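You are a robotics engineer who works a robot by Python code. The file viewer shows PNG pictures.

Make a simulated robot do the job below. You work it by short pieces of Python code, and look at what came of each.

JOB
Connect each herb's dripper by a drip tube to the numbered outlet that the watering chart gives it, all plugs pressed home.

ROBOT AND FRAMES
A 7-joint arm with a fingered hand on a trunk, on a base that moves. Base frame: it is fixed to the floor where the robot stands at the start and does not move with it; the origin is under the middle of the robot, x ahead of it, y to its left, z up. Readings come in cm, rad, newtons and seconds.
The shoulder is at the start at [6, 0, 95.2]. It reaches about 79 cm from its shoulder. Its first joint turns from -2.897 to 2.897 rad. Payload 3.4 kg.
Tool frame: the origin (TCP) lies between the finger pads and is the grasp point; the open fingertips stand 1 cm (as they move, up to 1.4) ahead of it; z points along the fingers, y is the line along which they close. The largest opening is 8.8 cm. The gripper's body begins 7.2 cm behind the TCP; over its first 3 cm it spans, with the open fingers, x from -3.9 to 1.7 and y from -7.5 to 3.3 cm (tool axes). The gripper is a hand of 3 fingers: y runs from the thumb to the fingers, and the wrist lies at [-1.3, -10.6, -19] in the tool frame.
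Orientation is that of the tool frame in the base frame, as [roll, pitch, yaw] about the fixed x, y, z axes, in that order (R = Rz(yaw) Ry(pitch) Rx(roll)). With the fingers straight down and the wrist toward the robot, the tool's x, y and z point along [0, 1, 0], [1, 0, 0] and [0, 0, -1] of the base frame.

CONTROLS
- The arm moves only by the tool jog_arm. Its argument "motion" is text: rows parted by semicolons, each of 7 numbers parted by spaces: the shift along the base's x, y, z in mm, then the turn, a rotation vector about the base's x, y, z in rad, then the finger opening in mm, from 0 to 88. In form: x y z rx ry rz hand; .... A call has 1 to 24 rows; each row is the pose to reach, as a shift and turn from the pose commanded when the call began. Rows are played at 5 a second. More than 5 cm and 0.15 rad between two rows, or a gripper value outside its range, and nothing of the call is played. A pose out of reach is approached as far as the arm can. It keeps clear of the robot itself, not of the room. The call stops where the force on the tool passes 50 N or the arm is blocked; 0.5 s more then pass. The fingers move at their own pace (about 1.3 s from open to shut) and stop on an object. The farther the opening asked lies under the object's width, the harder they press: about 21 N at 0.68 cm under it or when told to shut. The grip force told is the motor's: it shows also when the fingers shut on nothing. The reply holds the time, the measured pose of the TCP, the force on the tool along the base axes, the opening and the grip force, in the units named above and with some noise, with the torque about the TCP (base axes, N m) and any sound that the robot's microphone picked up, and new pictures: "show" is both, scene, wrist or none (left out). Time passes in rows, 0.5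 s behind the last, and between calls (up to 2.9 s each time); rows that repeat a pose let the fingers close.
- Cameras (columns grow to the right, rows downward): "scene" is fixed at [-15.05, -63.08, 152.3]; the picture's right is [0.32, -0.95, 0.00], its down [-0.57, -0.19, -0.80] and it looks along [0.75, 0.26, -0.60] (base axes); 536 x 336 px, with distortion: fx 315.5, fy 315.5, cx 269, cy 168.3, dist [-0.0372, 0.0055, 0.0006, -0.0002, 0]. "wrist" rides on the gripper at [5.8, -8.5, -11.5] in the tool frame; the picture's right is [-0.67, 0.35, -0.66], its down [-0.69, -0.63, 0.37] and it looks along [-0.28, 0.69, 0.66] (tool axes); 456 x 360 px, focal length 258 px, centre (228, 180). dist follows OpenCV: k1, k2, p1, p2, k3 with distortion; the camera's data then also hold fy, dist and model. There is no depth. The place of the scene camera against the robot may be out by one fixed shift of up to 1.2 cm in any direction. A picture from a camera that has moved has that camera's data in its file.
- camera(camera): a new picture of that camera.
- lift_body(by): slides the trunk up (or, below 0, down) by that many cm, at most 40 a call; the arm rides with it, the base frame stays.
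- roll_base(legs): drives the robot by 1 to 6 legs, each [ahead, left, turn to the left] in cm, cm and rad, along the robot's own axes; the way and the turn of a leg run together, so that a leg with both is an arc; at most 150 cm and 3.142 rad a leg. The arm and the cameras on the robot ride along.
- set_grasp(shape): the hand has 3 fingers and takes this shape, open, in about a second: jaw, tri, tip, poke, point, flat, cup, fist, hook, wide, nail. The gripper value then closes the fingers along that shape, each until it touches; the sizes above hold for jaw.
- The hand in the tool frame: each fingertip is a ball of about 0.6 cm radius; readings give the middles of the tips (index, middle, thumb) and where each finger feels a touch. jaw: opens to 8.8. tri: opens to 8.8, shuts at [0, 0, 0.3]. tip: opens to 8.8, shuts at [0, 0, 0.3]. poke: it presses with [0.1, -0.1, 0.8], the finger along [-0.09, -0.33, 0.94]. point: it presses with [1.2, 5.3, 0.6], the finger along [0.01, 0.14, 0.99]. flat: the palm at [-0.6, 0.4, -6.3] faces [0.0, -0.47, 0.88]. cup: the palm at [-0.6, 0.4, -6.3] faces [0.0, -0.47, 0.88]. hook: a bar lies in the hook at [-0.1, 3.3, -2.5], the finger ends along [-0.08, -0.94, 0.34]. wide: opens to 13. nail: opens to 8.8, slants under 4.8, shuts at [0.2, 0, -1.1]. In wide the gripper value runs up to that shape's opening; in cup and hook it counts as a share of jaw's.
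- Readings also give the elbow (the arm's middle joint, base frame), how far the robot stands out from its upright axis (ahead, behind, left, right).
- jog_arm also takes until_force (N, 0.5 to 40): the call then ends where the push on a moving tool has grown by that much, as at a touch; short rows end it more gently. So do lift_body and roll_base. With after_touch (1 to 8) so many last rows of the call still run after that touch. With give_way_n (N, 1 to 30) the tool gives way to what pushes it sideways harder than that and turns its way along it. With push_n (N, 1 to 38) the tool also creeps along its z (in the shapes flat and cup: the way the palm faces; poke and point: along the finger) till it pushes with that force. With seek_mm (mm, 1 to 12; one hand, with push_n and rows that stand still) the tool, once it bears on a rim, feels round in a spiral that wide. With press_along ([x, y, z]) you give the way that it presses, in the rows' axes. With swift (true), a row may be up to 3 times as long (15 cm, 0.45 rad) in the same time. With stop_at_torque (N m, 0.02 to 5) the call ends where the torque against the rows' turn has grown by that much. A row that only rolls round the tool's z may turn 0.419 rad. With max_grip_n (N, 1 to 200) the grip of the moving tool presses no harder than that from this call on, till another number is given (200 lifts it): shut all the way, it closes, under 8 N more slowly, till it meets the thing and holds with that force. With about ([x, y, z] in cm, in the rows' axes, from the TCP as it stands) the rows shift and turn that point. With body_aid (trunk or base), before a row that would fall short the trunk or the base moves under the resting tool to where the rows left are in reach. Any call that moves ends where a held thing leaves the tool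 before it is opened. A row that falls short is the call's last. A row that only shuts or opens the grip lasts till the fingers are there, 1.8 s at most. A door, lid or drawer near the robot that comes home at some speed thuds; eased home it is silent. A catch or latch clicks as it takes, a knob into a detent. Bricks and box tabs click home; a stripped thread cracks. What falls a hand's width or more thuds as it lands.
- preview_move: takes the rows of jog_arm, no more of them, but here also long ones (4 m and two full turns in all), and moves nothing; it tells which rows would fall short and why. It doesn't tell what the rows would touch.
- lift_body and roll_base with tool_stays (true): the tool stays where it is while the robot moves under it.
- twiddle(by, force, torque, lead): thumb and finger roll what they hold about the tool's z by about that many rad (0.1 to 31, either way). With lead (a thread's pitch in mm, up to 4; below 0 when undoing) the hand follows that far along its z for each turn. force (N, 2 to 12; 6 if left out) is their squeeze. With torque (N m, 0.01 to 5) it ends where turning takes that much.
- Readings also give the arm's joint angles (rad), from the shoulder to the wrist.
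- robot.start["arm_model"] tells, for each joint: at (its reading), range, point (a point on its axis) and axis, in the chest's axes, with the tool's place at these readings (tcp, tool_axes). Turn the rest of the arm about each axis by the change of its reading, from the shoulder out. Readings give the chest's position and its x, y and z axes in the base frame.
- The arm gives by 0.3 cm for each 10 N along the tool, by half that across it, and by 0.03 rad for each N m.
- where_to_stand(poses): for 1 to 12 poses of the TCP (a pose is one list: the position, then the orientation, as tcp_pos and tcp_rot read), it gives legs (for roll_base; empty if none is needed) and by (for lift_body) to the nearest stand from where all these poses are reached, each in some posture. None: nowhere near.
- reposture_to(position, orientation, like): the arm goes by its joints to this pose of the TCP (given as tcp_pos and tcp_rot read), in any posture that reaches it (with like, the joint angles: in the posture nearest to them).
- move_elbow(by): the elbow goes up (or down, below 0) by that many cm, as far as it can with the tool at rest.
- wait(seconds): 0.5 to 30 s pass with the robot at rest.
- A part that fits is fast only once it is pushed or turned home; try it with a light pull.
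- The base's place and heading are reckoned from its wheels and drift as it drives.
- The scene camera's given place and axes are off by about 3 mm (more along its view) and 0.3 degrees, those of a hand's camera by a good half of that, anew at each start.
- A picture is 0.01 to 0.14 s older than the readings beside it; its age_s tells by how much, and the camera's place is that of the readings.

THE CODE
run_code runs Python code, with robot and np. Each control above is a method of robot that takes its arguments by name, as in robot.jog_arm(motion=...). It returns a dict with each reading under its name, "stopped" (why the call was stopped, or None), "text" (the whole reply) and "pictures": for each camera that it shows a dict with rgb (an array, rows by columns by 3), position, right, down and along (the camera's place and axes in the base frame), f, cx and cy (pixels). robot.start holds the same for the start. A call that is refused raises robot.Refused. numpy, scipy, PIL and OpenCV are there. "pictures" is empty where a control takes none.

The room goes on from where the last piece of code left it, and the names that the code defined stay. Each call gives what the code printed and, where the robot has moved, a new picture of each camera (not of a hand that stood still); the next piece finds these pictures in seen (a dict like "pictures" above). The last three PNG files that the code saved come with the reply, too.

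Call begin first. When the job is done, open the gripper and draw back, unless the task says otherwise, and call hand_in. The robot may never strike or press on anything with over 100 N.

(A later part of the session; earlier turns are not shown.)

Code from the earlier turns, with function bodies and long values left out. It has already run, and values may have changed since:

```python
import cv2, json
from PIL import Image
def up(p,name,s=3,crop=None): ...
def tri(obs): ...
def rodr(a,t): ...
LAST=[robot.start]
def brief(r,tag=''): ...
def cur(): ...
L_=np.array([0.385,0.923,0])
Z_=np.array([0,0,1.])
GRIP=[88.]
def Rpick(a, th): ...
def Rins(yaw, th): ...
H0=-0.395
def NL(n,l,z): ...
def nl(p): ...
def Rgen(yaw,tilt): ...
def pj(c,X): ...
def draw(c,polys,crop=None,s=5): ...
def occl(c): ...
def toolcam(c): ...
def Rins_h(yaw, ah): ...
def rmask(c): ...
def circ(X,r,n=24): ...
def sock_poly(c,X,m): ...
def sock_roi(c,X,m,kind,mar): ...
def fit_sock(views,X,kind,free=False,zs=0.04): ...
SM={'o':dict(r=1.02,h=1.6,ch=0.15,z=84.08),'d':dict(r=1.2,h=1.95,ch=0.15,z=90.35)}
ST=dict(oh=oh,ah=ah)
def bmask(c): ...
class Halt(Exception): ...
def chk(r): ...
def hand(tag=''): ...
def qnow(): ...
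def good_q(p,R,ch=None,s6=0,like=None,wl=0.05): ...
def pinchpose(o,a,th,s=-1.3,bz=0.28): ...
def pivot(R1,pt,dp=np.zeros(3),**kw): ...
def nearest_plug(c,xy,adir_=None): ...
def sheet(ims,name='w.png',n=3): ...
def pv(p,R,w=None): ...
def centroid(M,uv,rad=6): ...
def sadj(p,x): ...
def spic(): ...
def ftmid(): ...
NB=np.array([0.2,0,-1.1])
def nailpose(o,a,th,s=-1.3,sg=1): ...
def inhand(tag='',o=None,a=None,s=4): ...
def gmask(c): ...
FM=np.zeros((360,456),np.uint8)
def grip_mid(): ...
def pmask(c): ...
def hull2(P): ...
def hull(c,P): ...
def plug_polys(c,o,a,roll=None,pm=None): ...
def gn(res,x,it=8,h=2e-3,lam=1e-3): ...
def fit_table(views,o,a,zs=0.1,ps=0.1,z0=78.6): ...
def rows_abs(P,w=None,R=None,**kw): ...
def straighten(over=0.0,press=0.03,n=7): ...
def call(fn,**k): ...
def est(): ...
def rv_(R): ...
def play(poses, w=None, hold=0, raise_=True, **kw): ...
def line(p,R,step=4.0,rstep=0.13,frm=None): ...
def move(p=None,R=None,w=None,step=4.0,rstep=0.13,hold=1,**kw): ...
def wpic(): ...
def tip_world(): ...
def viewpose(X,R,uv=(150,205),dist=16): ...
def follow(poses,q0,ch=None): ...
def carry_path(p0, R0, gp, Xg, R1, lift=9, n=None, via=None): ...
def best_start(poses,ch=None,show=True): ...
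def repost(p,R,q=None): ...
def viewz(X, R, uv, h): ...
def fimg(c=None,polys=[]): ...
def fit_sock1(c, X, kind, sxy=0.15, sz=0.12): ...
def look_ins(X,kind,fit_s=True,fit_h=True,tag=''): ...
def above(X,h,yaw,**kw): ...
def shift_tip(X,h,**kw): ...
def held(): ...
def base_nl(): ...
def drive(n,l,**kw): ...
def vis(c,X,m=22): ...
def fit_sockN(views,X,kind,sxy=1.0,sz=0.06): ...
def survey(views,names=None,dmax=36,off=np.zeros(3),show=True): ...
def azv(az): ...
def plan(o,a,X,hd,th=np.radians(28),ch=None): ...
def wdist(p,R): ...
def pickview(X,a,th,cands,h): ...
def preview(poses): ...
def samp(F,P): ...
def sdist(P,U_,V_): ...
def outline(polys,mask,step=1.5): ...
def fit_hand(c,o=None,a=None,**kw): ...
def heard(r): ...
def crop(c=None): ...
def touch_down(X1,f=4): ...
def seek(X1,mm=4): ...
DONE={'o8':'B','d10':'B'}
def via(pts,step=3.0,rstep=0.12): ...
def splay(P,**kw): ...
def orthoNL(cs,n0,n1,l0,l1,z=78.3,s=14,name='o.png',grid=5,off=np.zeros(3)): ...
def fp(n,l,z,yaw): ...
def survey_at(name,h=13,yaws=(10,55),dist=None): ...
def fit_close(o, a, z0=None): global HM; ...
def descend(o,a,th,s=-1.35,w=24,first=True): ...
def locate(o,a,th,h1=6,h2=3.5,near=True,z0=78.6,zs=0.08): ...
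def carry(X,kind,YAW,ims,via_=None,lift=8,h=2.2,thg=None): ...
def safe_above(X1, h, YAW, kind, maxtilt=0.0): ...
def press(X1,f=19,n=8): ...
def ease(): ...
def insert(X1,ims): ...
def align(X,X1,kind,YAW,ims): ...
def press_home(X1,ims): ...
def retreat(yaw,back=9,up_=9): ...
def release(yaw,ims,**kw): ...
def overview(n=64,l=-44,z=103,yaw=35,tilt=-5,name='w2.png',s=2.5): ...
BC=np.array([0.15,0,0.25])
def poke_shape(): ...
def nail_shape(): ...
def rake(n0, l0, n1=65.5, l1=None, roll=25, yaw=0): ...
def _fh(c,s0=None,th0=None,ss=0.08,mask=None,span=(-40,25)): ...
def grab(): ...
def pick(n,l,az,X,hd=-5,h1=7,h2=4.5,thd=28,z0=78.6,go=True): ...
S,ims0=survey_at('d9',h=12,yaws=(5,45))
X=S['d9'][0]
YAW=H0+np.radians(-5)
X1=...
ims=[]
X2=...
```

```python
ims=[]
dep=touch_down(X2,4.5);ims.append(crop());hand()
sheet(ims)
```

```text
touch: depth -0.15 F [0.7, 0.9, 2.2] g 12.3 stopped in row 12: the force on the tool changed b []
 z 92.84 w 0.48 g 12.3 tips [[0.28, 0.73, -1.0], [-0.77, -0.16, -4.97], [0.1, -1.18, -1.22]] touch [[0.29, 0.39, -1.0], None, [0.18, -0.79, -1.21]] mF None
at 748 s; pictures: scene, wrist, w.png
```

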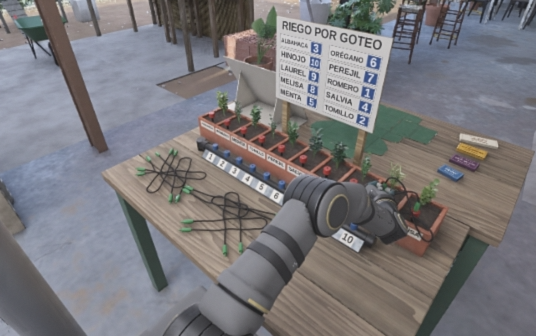

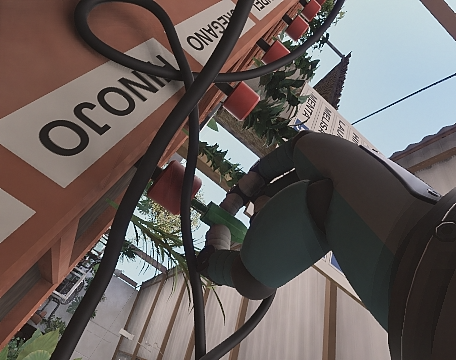

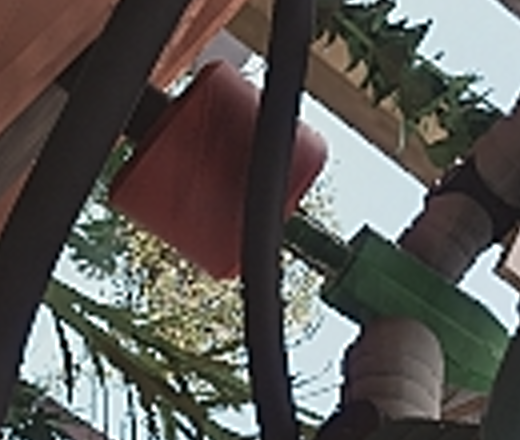

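```python
ims=[]
dep,r=seek(X2,4);ims.append(crop());hand();print(r['time_s'])
sheet(ims)
```

```text
seek: depth 0.55 [-0.39  0.06 -0.72] F [-0.08, 0.69, 5.7]  []
 z 92.12 w 0.44 g 12.5 tips [[0.3, 0.69, -0.86], [-0.77, -0.16, -4.97], [-0.03, -1.07, -1.23]] touch [[0.19, 0.42, -0.93], None, [-0.01, -0.76, -1.13]] mF [-0.08, 0.69, 5.7]
764.3
at 764 s; pictures: scene, wrist, w.png
```

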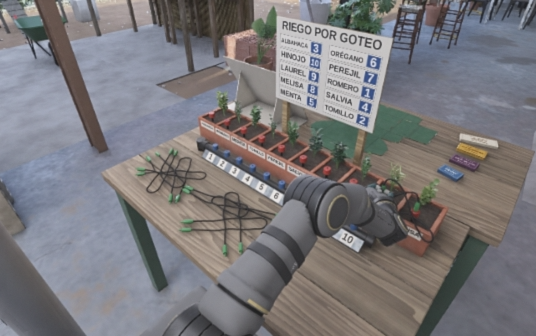

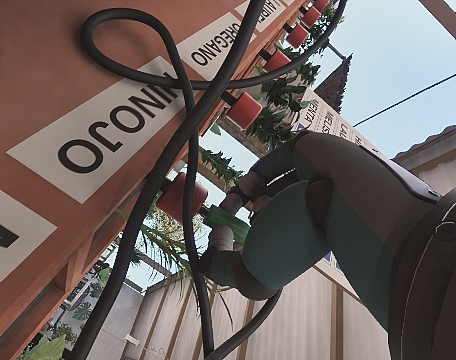

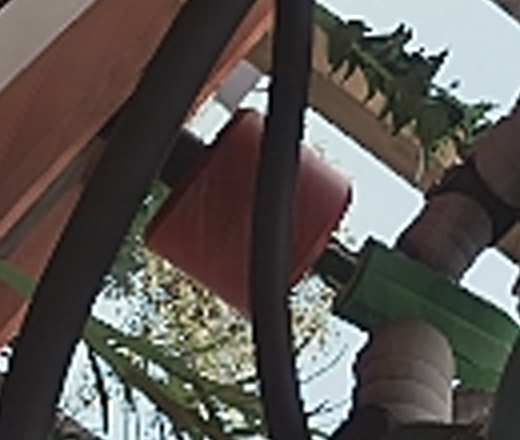

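```python
ims=[]
move(est()[0]+NL(0.25,0,0),hold=1,raise_=False)
ok=press_home(X2,ims);print(ok);sheet(ims)
```

```text
press: depth 0.77 [-0.01  0.08 -0.21] F [-0.11, 0.07, 15.1] g 20.8  []
press: depth 0.98 [-0.05 -0.05 -0.21] F [0.5, -0.17, 18.42] g 21.4  []
press: depth 1.17 [ 0.2   0.02 -0.19] F [0.46, -0.18, 20.15] g 21.5  []
False
at 771 s; pictures: scene, wrist, w.png
```

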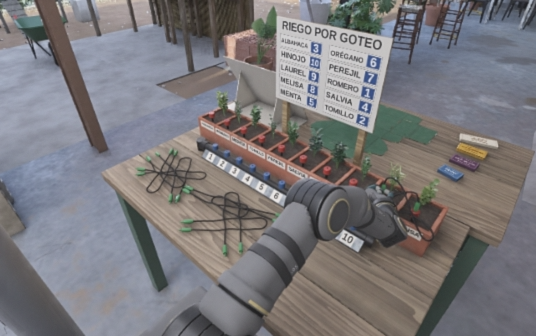

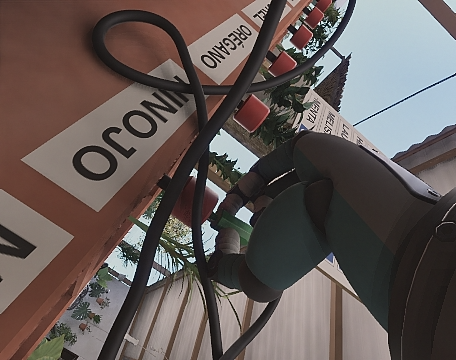

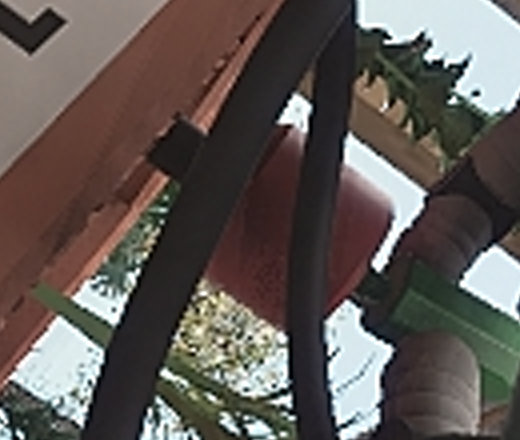

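```python
print(LAST[0]['moment'],LAST[0]['mean force'],LAST[0]['touch'],LAST[0]['fingertips'])
r=move(est()[0]+[0,0,0.3],hold=3,raise_=False);print(r['mean force'],r['moment'])
c=wpic();ST['s']=0.5;oh,ah,e=_fh(c,ss=0.3);p,R=est()
Xs,es=fit_sock1(c,X2,'d')
print(oh,ah,e,'tilt',nl(R@ah),'shoulder-sock',nl(p+R@oh-Xs),'grip-sock',nl(p+R@grip_mid()[0]-Xs),nl(Xs-X))
im=draw(c,plug_polys(c,p+R@oh,R@ah)+sock_poly(c,Xs,SM['d'])+[pj(c,np.array([Xs-2*Z_,Xs+3.5*Z_]))],(160,165,260,265),7)
g=(255*(draw(c,[],(160,165,260,265),7)/255.)**0.6).astype(np.uint8)
Image.fromarray(np.hstack([im,g])).save('w.png')
```

```text
[0.13, 0.21, -0.03] [0.46, -0.18, 20.15] [[0.21, 0.42, -1.0], None, [-0.38, -0.7, -1.2]] [[0.24, 0.77, -1.05], [-0.77, -0.16, -4.97], [-0.48, -0.96, -1.37]]
[-0.28, -0.15, 18.25] [0.12, 0.16, -0.04]
[ 0.38 -0.15 -1.18] [ 0.98 -0.2   0.09] 0.6719494532113 tilt [-0.11 -0.19 -0.98] shoulder-sock [-0.2   0.02  0.91] grip-sock [-0.1   0.03  1.38] [0.03 0.16 0.27]
at 772 s; pictures: scene, wrist, w.png
```

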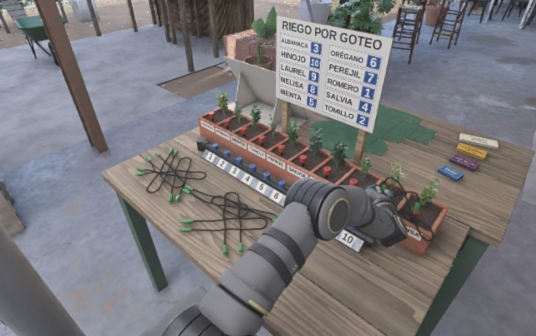

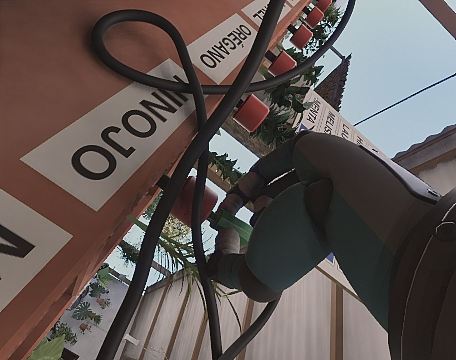

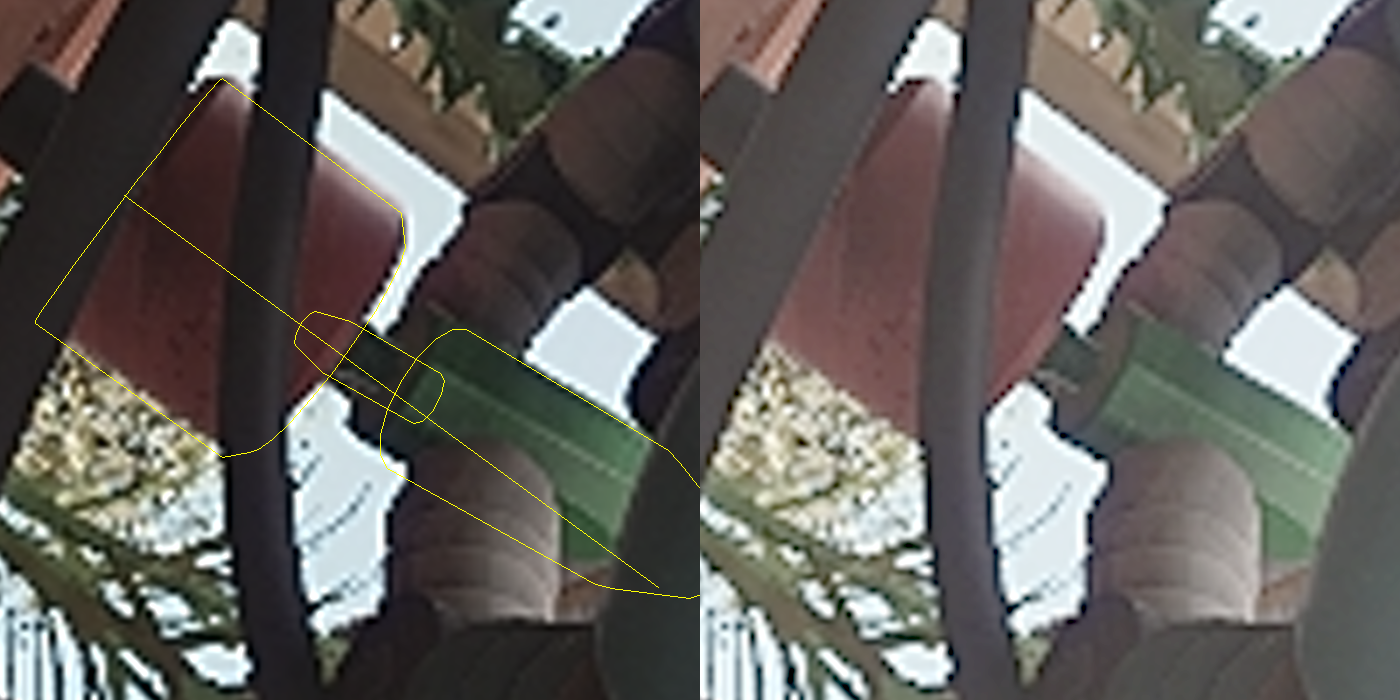

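```python
ims=[]
r=move(hold=8,push_n=2,press_along=[0,0,-1],raise_=False);print(r['mean force'],r['fingertips'],nl(cur()[0]));ims.append(crop())
r=move(w=15,hold=4,raise_=False);hand('loose');ims.append(crop())
sheet(ims)
```

```text
[-0.47, 0.1, 6.57] [[0.24, 0.77, -1.05], [-0.77, -0.16, -4.97], [-0.21, -1.05, -1.28]] [ 86.12 -43.41  91.83]
loose z 91.73 w 1.67 g 0.1 tips [[0.23, 1.38, -1.13], [-0.79, -0.35, -3.97], [0.3, -1.55, -1.15]] touch [None, None, [0.27, -0.82, -1.07]] mF [-0.59, -0.08, 0.87]
at 776 s; pictures: scene, wrist, w.png
```

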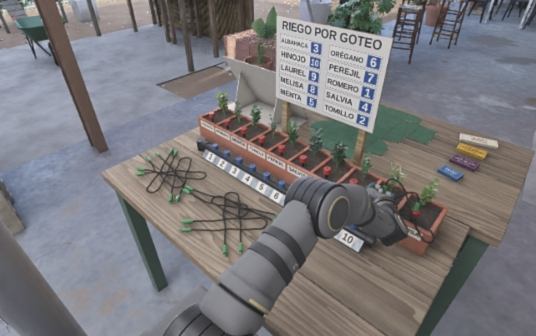

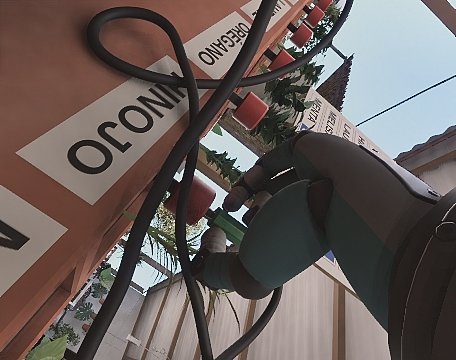

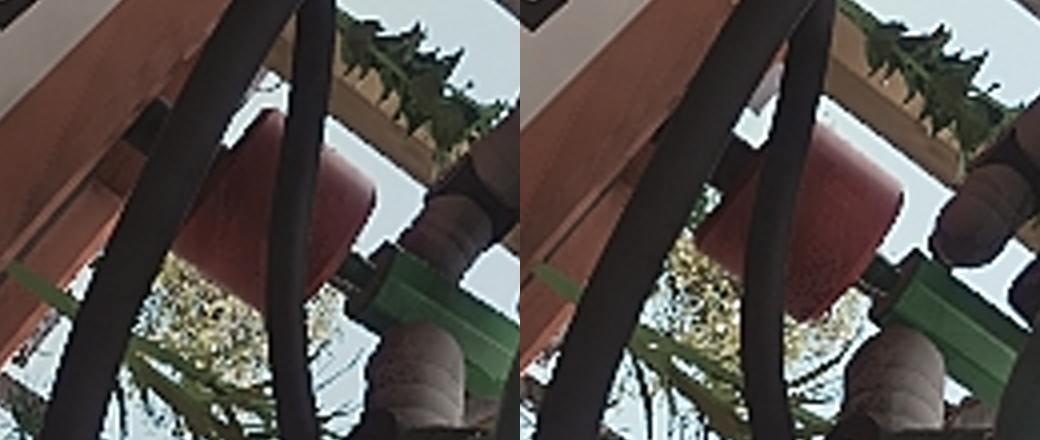

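```python
ims=[]
r=move(est()[0]+[0,0,0.85],step=0.3,hold=1,raise_=False)
r=move(w=0,hold=5,raise_=False);hand('regrip');ims.append(crop())
ST['oh']=grip_mid()[0]+1.3*ST['ah']
dep,r=press(X2,14,8);ims.append(crop());print(r['fingertips'])
if not heard(r):
    dep,r=press(X2,19,8);ims.append(crop());print(r['fingertips'])
sheet(ims)
```

```text
regrip z 92.63 w 0.59 g 21.1 tips [[0.31, 0.67, -1.09], [-0.7, -0.23, -4.82], [0.18, -1.24, -1.25]] touch [[0.27, 0.39, -1.12], None, [0.13, -0.76, -1.2]] mF [-0.13, -0.21, 0.18]
press: depth 0.75 [-0.05  0.12 -0.45] F [0.27, 0.35, 9.72] g 21.3  []
[[0.32, 0.71, -0.99], [-0.7, -0.27, -4.93], [0.04, -1.05, -1.27]]
press: depth 1.30 [ 0.   -0.16 -0.55] F [-0.67, 0.41, 14.54] g 21.1  ['heard: snap']
[[0.32, 0.71, -0.99], [-0.7, -0.27, -4.93], [-0.05, -1.11, -1.26]]
at 783 s; pictures: scene, wrist, w.png
```

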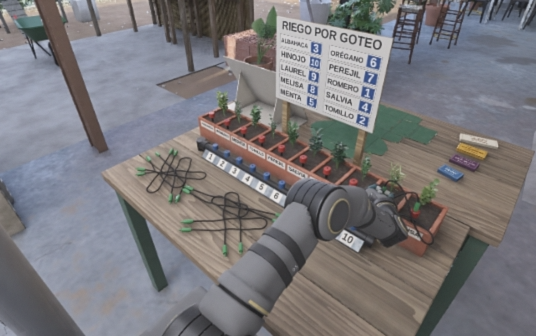

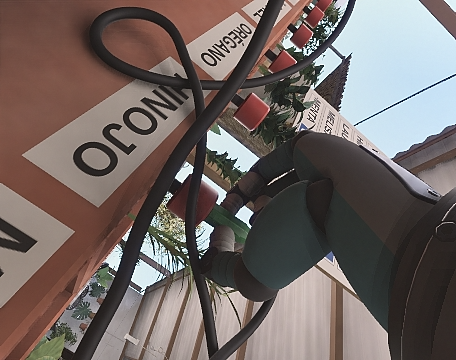

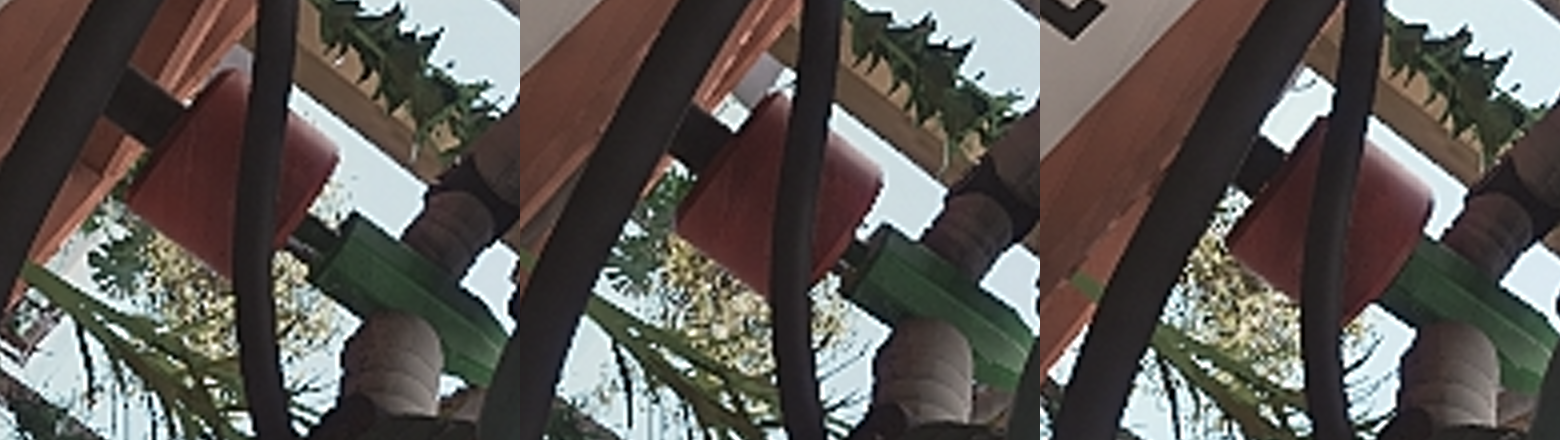

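```python
ims=[];dep,r=press(X2,17,3);DONE['d9']='A'
release(YAW,ims,back=11,up_=8);c=overview(66,-52,103,yaw=30);sheet(ims)
```

```text
press: depth 1.30 [ 0.   -0.01  0.  ] F [-1.18, -0.24, 17.72] g 20.6  []
open 2.37 [None, None, [0.59, -1.47, -1.02]] [-0.33, -0.11, 2.24] []
retreat F [-0.15, -0.07, 0.09] []
[ 67.71 -18.91  78.65] az -76 294 len 4.3
at 795 s; pictures: scene, wrist, w2.png, w.png
```

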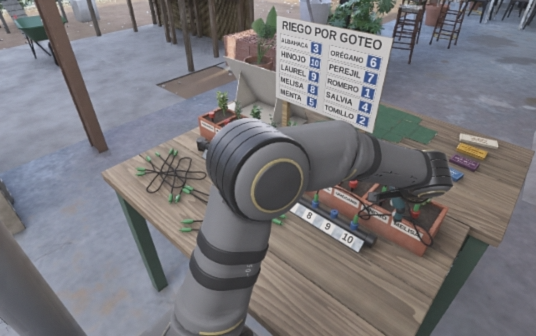

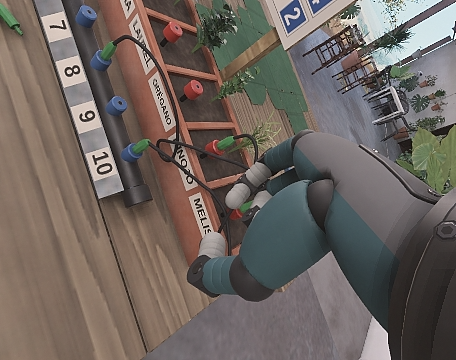

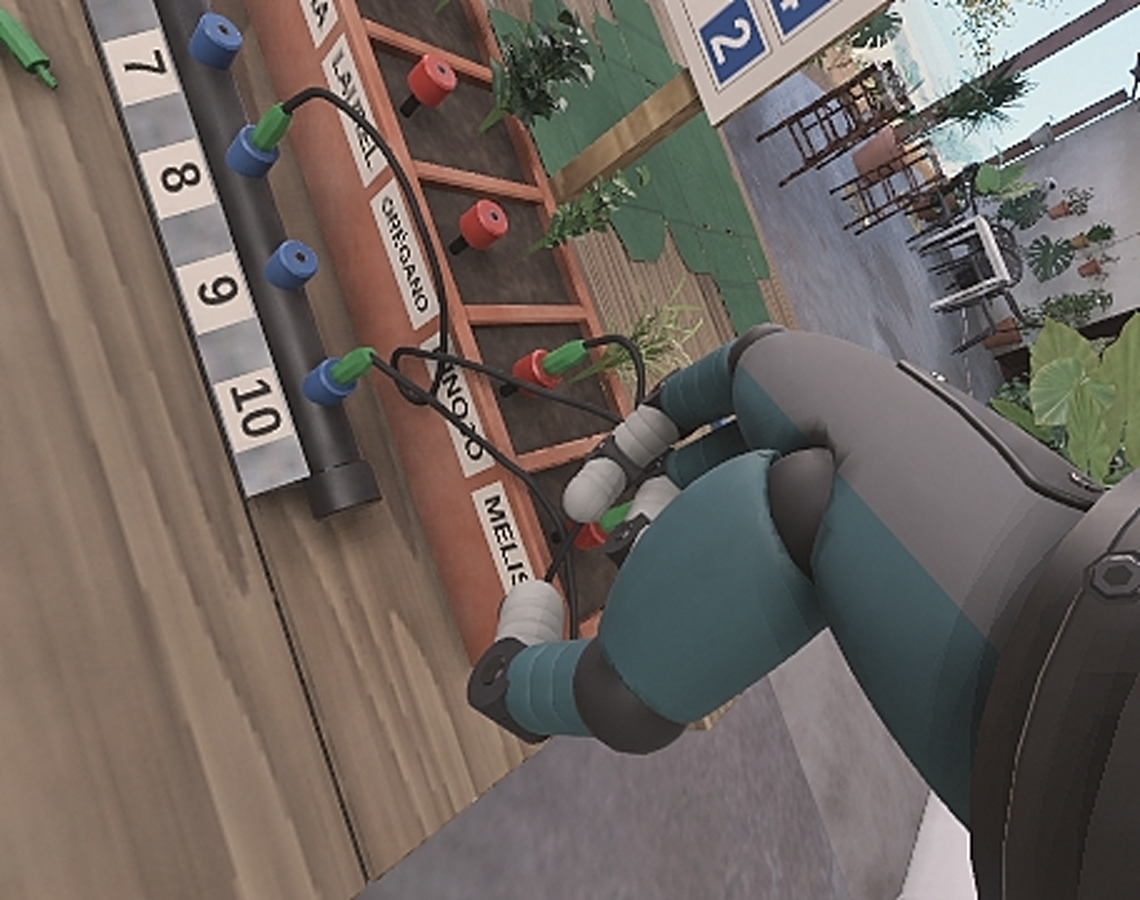

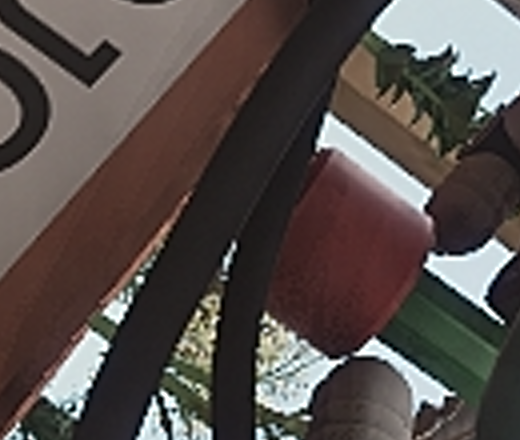

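```python
splay(via([(NL(60,-42,104),Rgen(30,-10))]))
drive(12,-24)
VV=[]
for (n,l,z) in [(58,-24,96),(58,-10,96),(66,-12,96),(56,2,98)]:
    splay(via([(NL(n,l,z),Rgen(30,-20))]),hold=1);VV.append(wpic())
orthoNL(VV,36,76,-32,22,s=26,z=78.5);
```

```text
base (array([ 11.61, -23.91]), -0.388) None
at 804 s; pictures: scene, wrist, o.png
```

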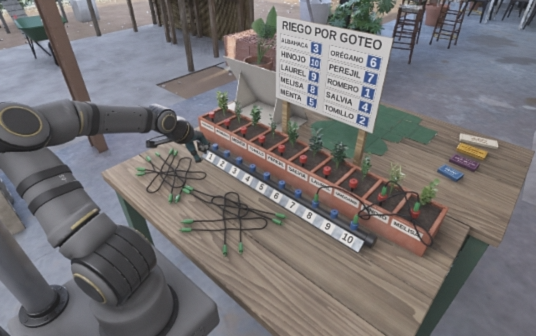

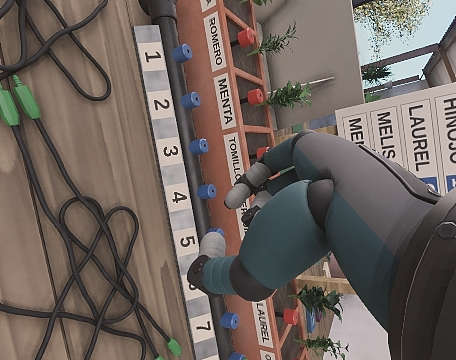

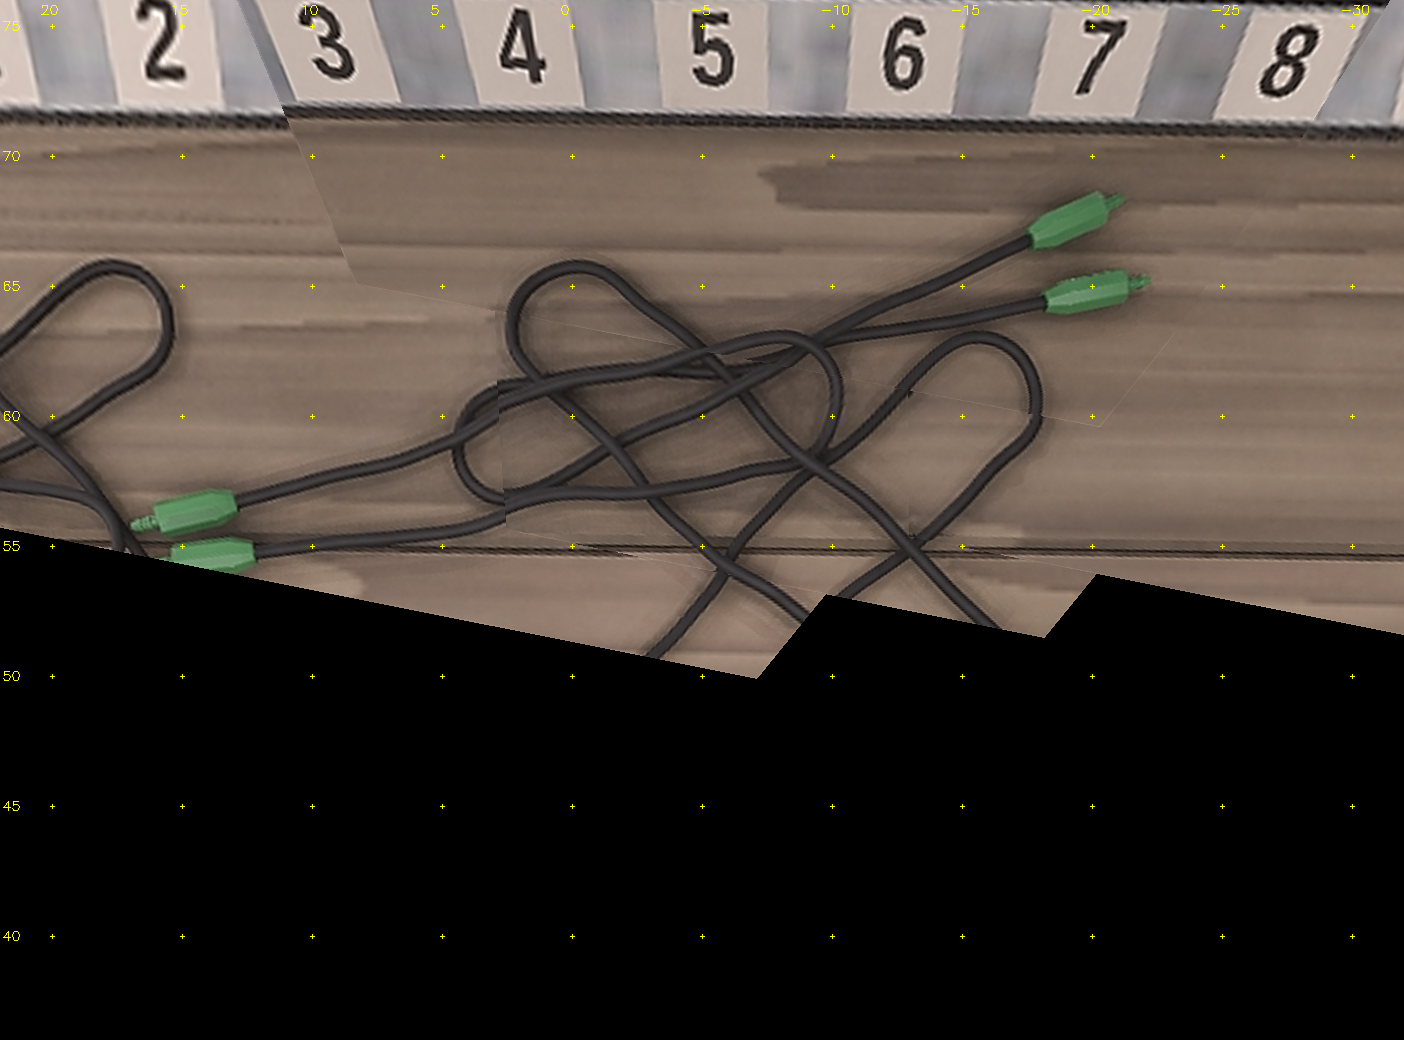

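```python
for i,nm in ((1,'w1.png'),(3,'w2.png')):
    im=orthoNL([VV[i]],50,68,-20,8,s=48,z=78.5,name=None,grid=100);Image.fromarray((255*(im/255.)**0.6).astype(np.uint8)).save(nm)
```

```text
at 804 s; pictures: w1.png, w2.png
```

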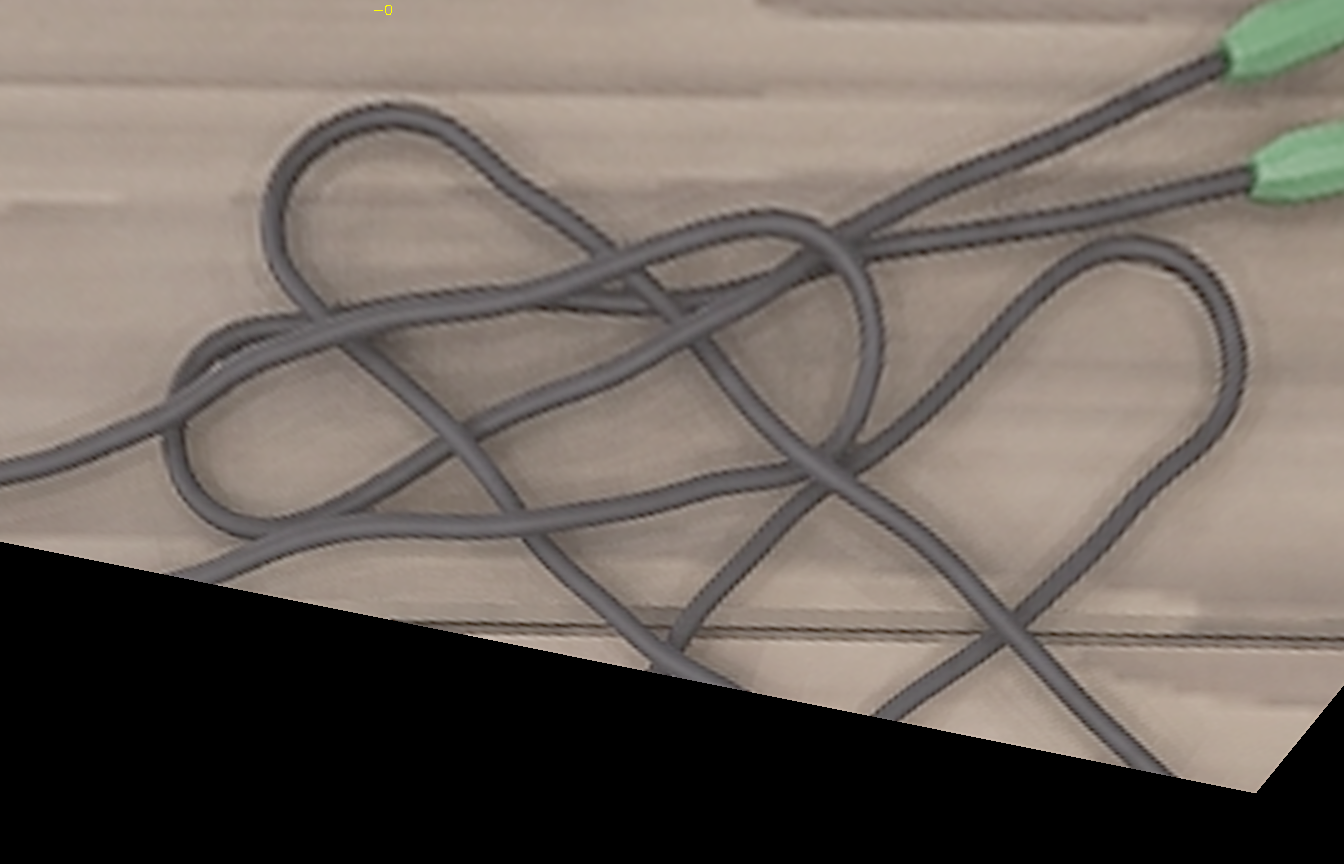

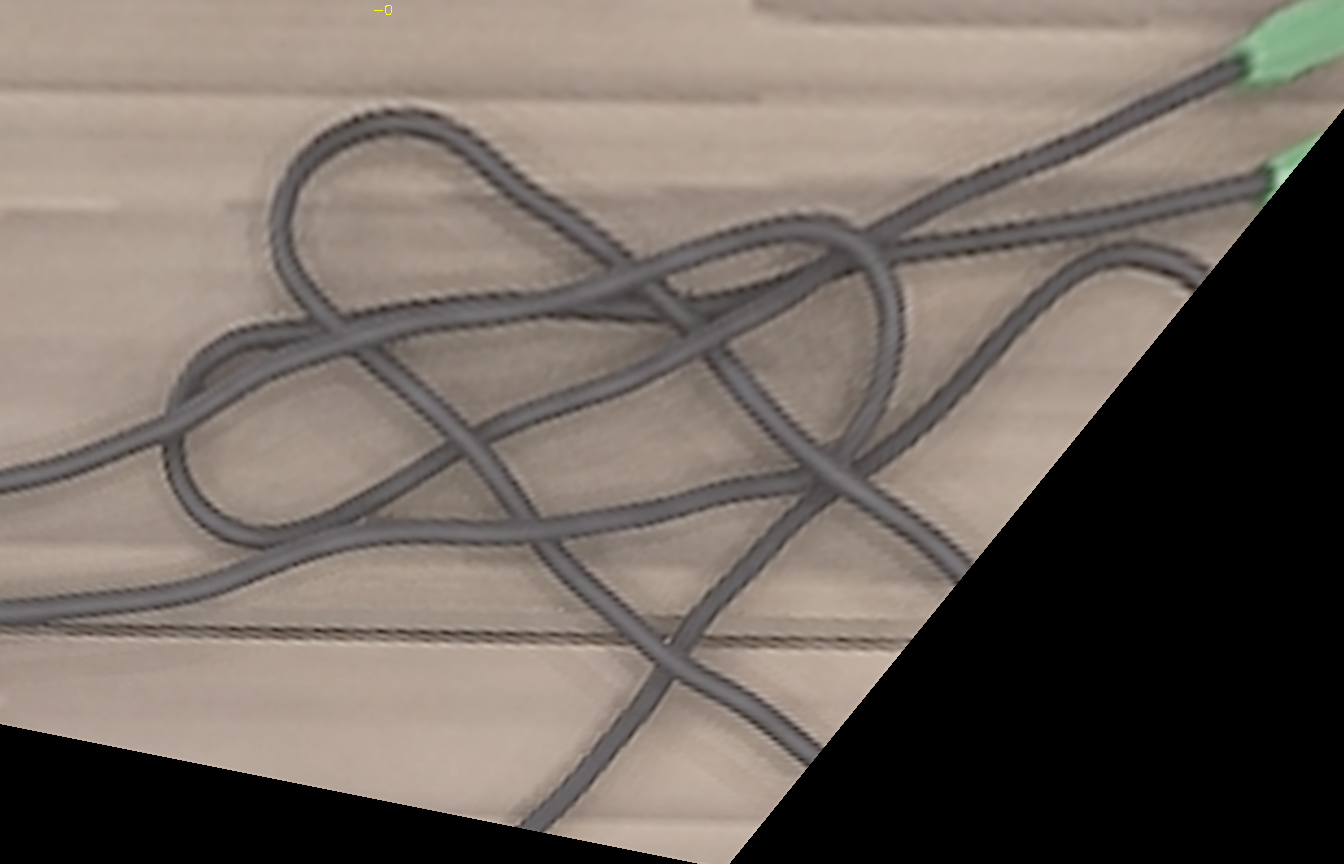

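```python
def nailtube(n,l,az_close,z=78.7,w=20,ims=None,tilt=0):
    # az_close: direction from thumb to index
    R=Rgen(az_close,tilt);b=NL(n,l,z);p=b-R@NB
    splay(via([(p+[0,0,10],R)]),w=w)
    move(viewz(b,R,(150,230),4),R);c=wpic();u=pj(c,b)[0].astype(int)
    y=R[:,1];im=draw(c,[pj(c,circ(b+y*(w/20+0.6),0.6)),pj(c,circ(b-y*(w/20+0.6),0.6)),pj(c,circ(b,0.1))],(u[0]-65,u[1]-55,u[0]+65,u[1]+55),4)
    ims.append(im);return p,R
ims=[]
print(tri([(VV[1],pj(VV[1],NL(50+(864-340)/48,8-872/48,78.5))[0]),(VV[3],pj(VV[3],NL(50+(864-330)/48,8-893/48,78.5))[0])]))
X_,_=tri([(VV[1],pj(VV[1],NL(50+(864-245)/48,8-828/48,78.5))[0]),(VV[3],pj(VV[3],NL(50+(864-245)/48,8-858/48,78.5))[0])]);print(nl(X_))
p,R=nailtube(60.7,-10.0,85,z=78.9,w=18,ims=ims);sheet(ims);print(qnow())
```

```text
(array([ 51.91, -32.5 ,  79.52]), [0.8, 0.7])
[61.93 -9.07 79.98]
[-0.42  0.99 -0.45  1.49 -1.84 -1.05  0.94]
at 807 s; pictures: scene, wrist, w.png
```

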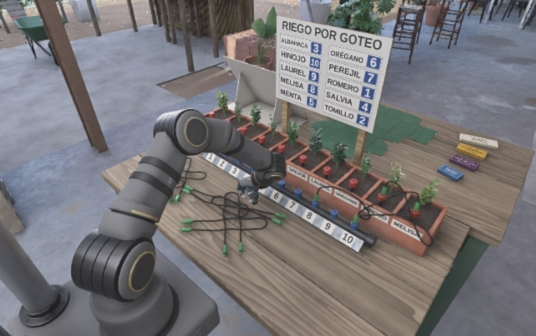

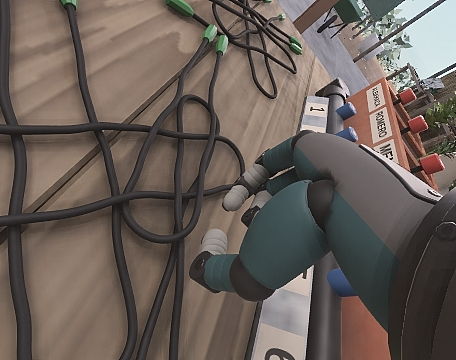

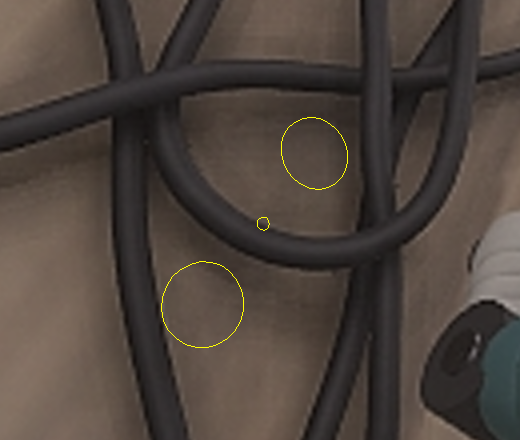

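```python
import inspect
print(p,R)
print(cur())
```

```text
[ 52.35 -32.69  77.8 ] [[-0.89  0.46  0.  ]
 [ 0.46  0.89  0.  ]
 [ 0.    0.   -1.  ]]
(array([ 54.8 , -32.17,  81.86]), array([[-0.89,  0.46, -0.  ],
       [ 0.46,  0.89,  0.  ],
       [ 0.  ,  0.  , -1.  ]]))
at 807 s; pictures: none, as the robot has not moved
```

```python
c=wpic();up(c,'w2.png',2.5)
c2=spic();up(c2,'s.png',2.5)
```

```text
at 807 s; pictures: w2.png, s.png
```

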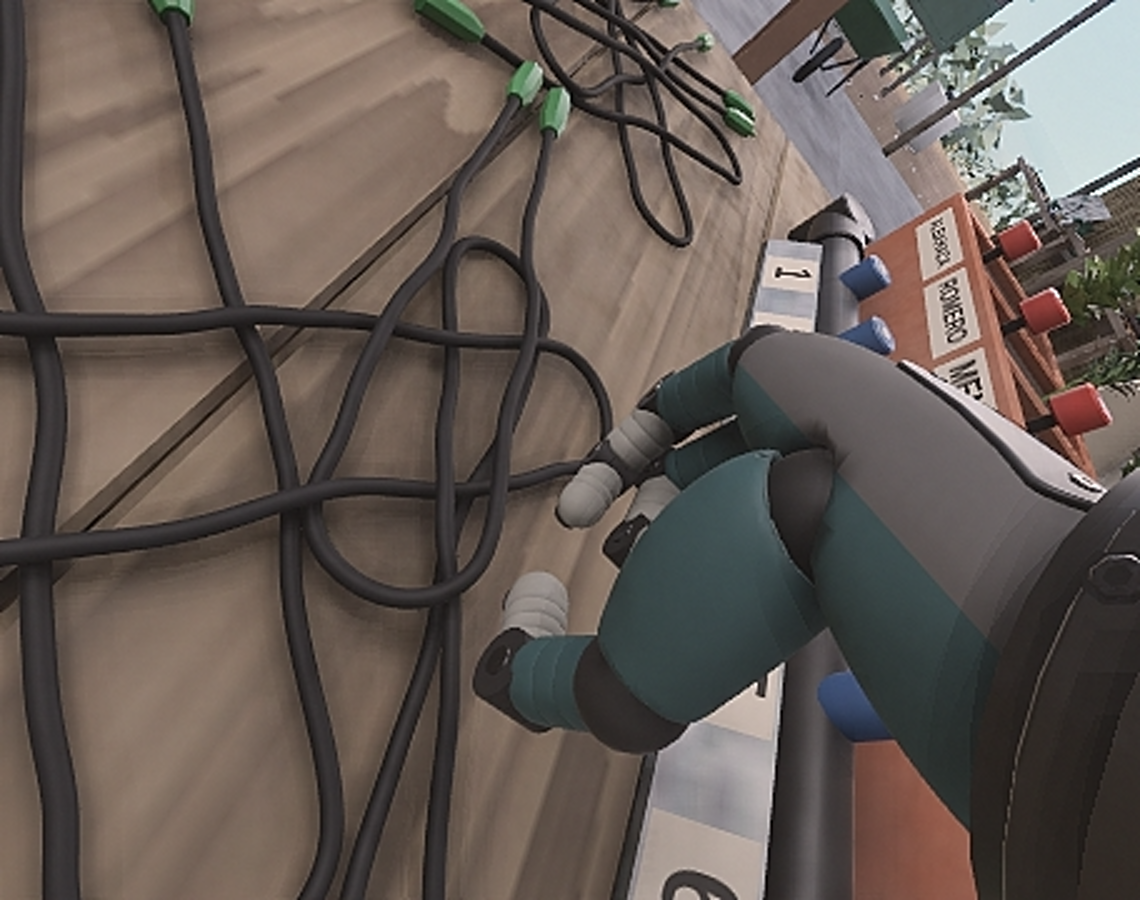

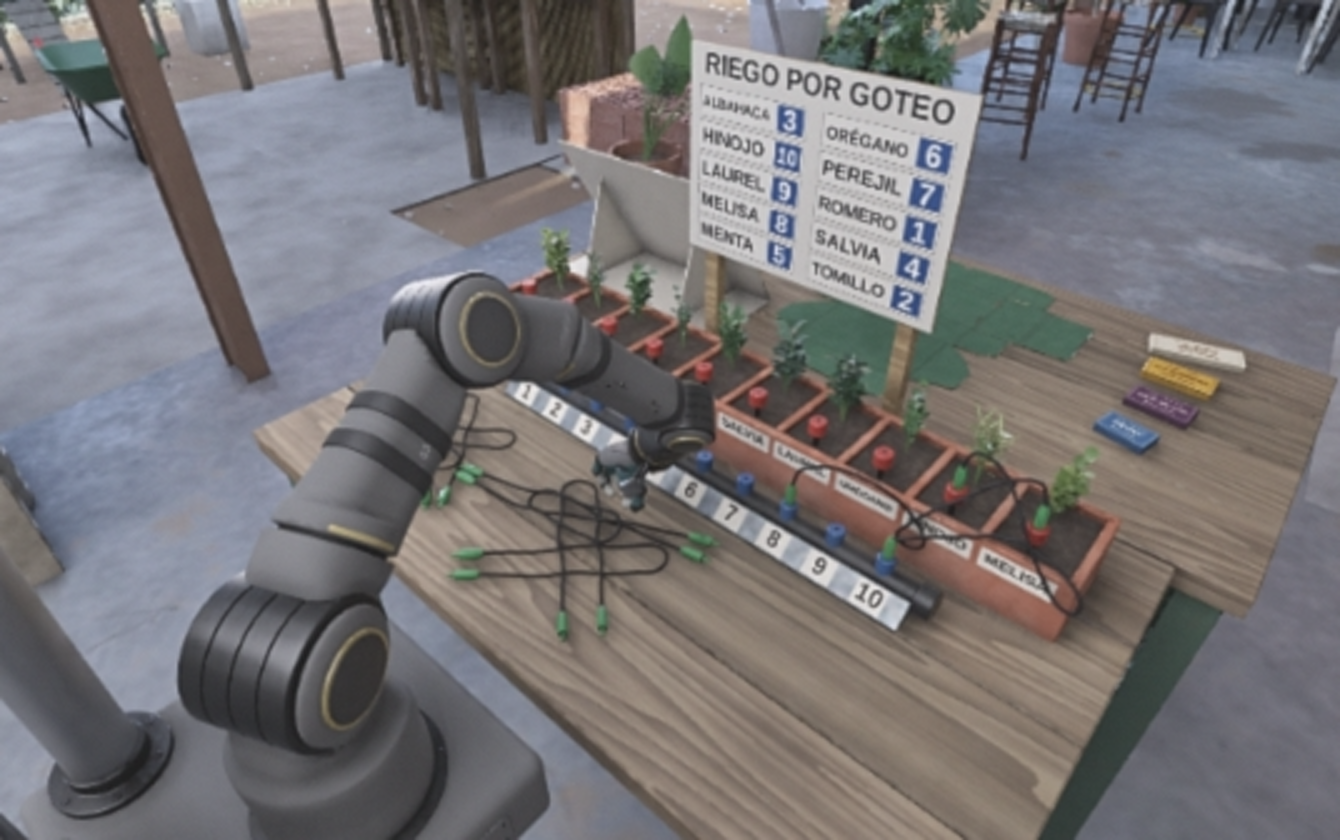

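```python
ims=[]
b=NL(60.7,-10.2,78.9);p=b-R@NB
move(p+[0,0,1.8],R,step=1.5);ims.append(fimg())
r=play(line(p,R,0.3),until_force=3,raise_=False,hold=1);hand('down');ims.append(fimg())
sheet(ims)
```

```text
down z 77.99 w 1.85 g 0.1 tips [[0.18, 1.49, -0.98], [-0.72, -0.23, -3.95], [0.27, -1.64, -1.05]] touch None mF None
at 811 s; pictures: scene, wrist, w.png
```

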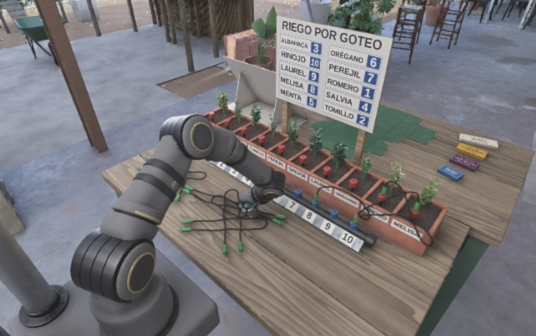

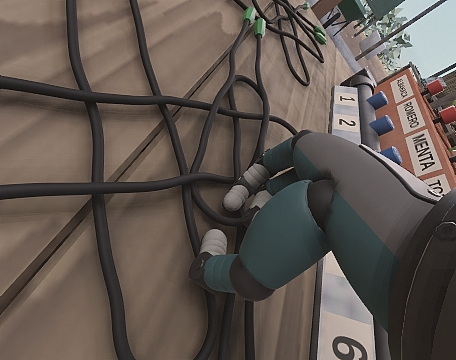

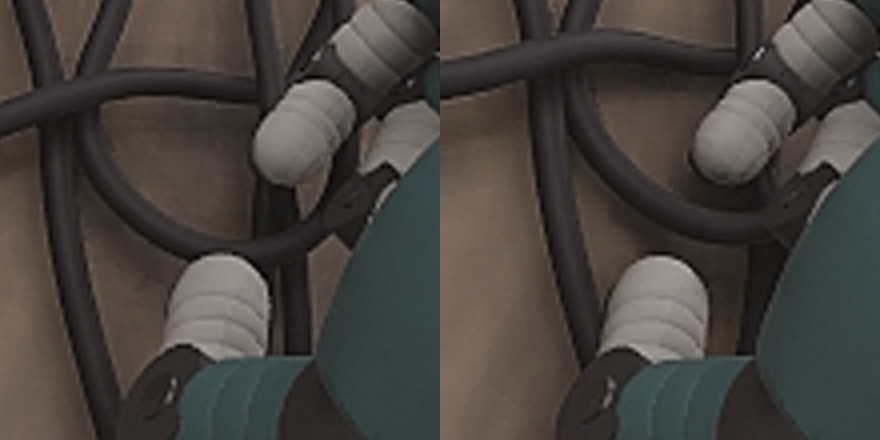

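```python
ims=[]
move(est()[0]+[0,0,-0.15],hold=0)
r=move(w=0,hold=5,max_grip_n=5);hand('shut');ims.append(fimg())
r=move(est()[0]+[0,0,1.5],step=0.6,hold=1,raise_=False);hand('lift');brief(r);ims.append(fimg())
sheet(ims)
```

```text
shut z 77.78 w 0.0 g 4.7 tips [[0.3, 0.22, -0.97], [-0.69, -0.14, -4.78], [0.23, -1.11, -1.07]] touch None mF [0.0, 0.79, 2.5]
lift z 79.40 w 0.0 g 4.9 tips [[0.3, 0.22, -0.97], [-0.69, -0.14, -4.78], [0.23, -1.11, -1.07]] touch None mF None
 t=816 tcp [52.26, -32.95, 79.4] rot [-3.136, 0.003, 2.659] F [-0.1, -0.2, 0.0] w 0.0 g 4.9
at 816 s; pictures: scene, wrist, w.png
```

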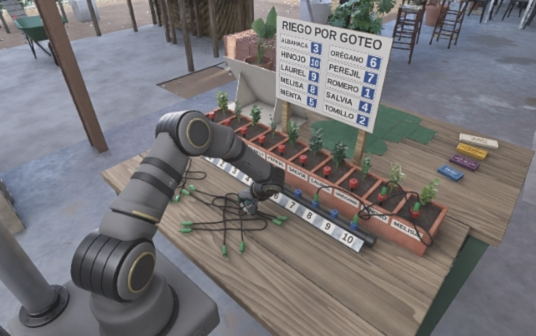

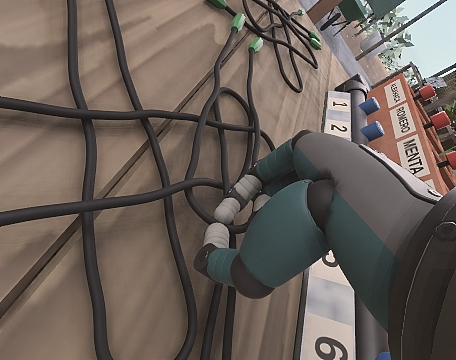

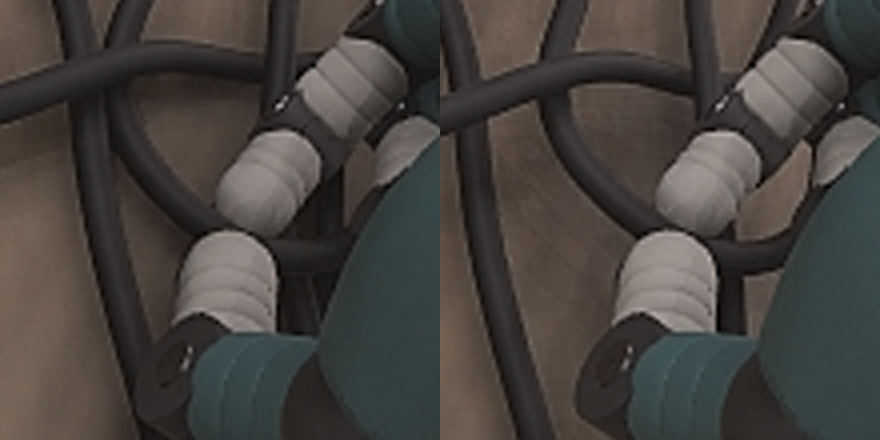

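```python
ims=[]
def tow(n,l,z=80.4,R_=None,step=1.5,f=5):
    R_=est()[1] if R_ is None else R_
    P=line(NL(n,l,z)-R_@NB,R_,step)
    t=preview(P)
    if 'every row' not in t: raise Halt(t)
    r=play(P,hold=1,raise_=False);print('tow F',r['wrist_force'],r['stopped']);return r
tow(60,-17);ims.append(wpic()['rgb'])
tow(59.5,-23);ims.append(wpic()['rgb'])
sheet(ims)
up(spic(),'s.png',4,(130,150,400,300))
```

```text
tow F [-0.4, 0.5, 0.1] None
tow F [-0.8, -0.8, 0.0] None
at 822 s; pictures: scene, wrist, w.png, s.png
```

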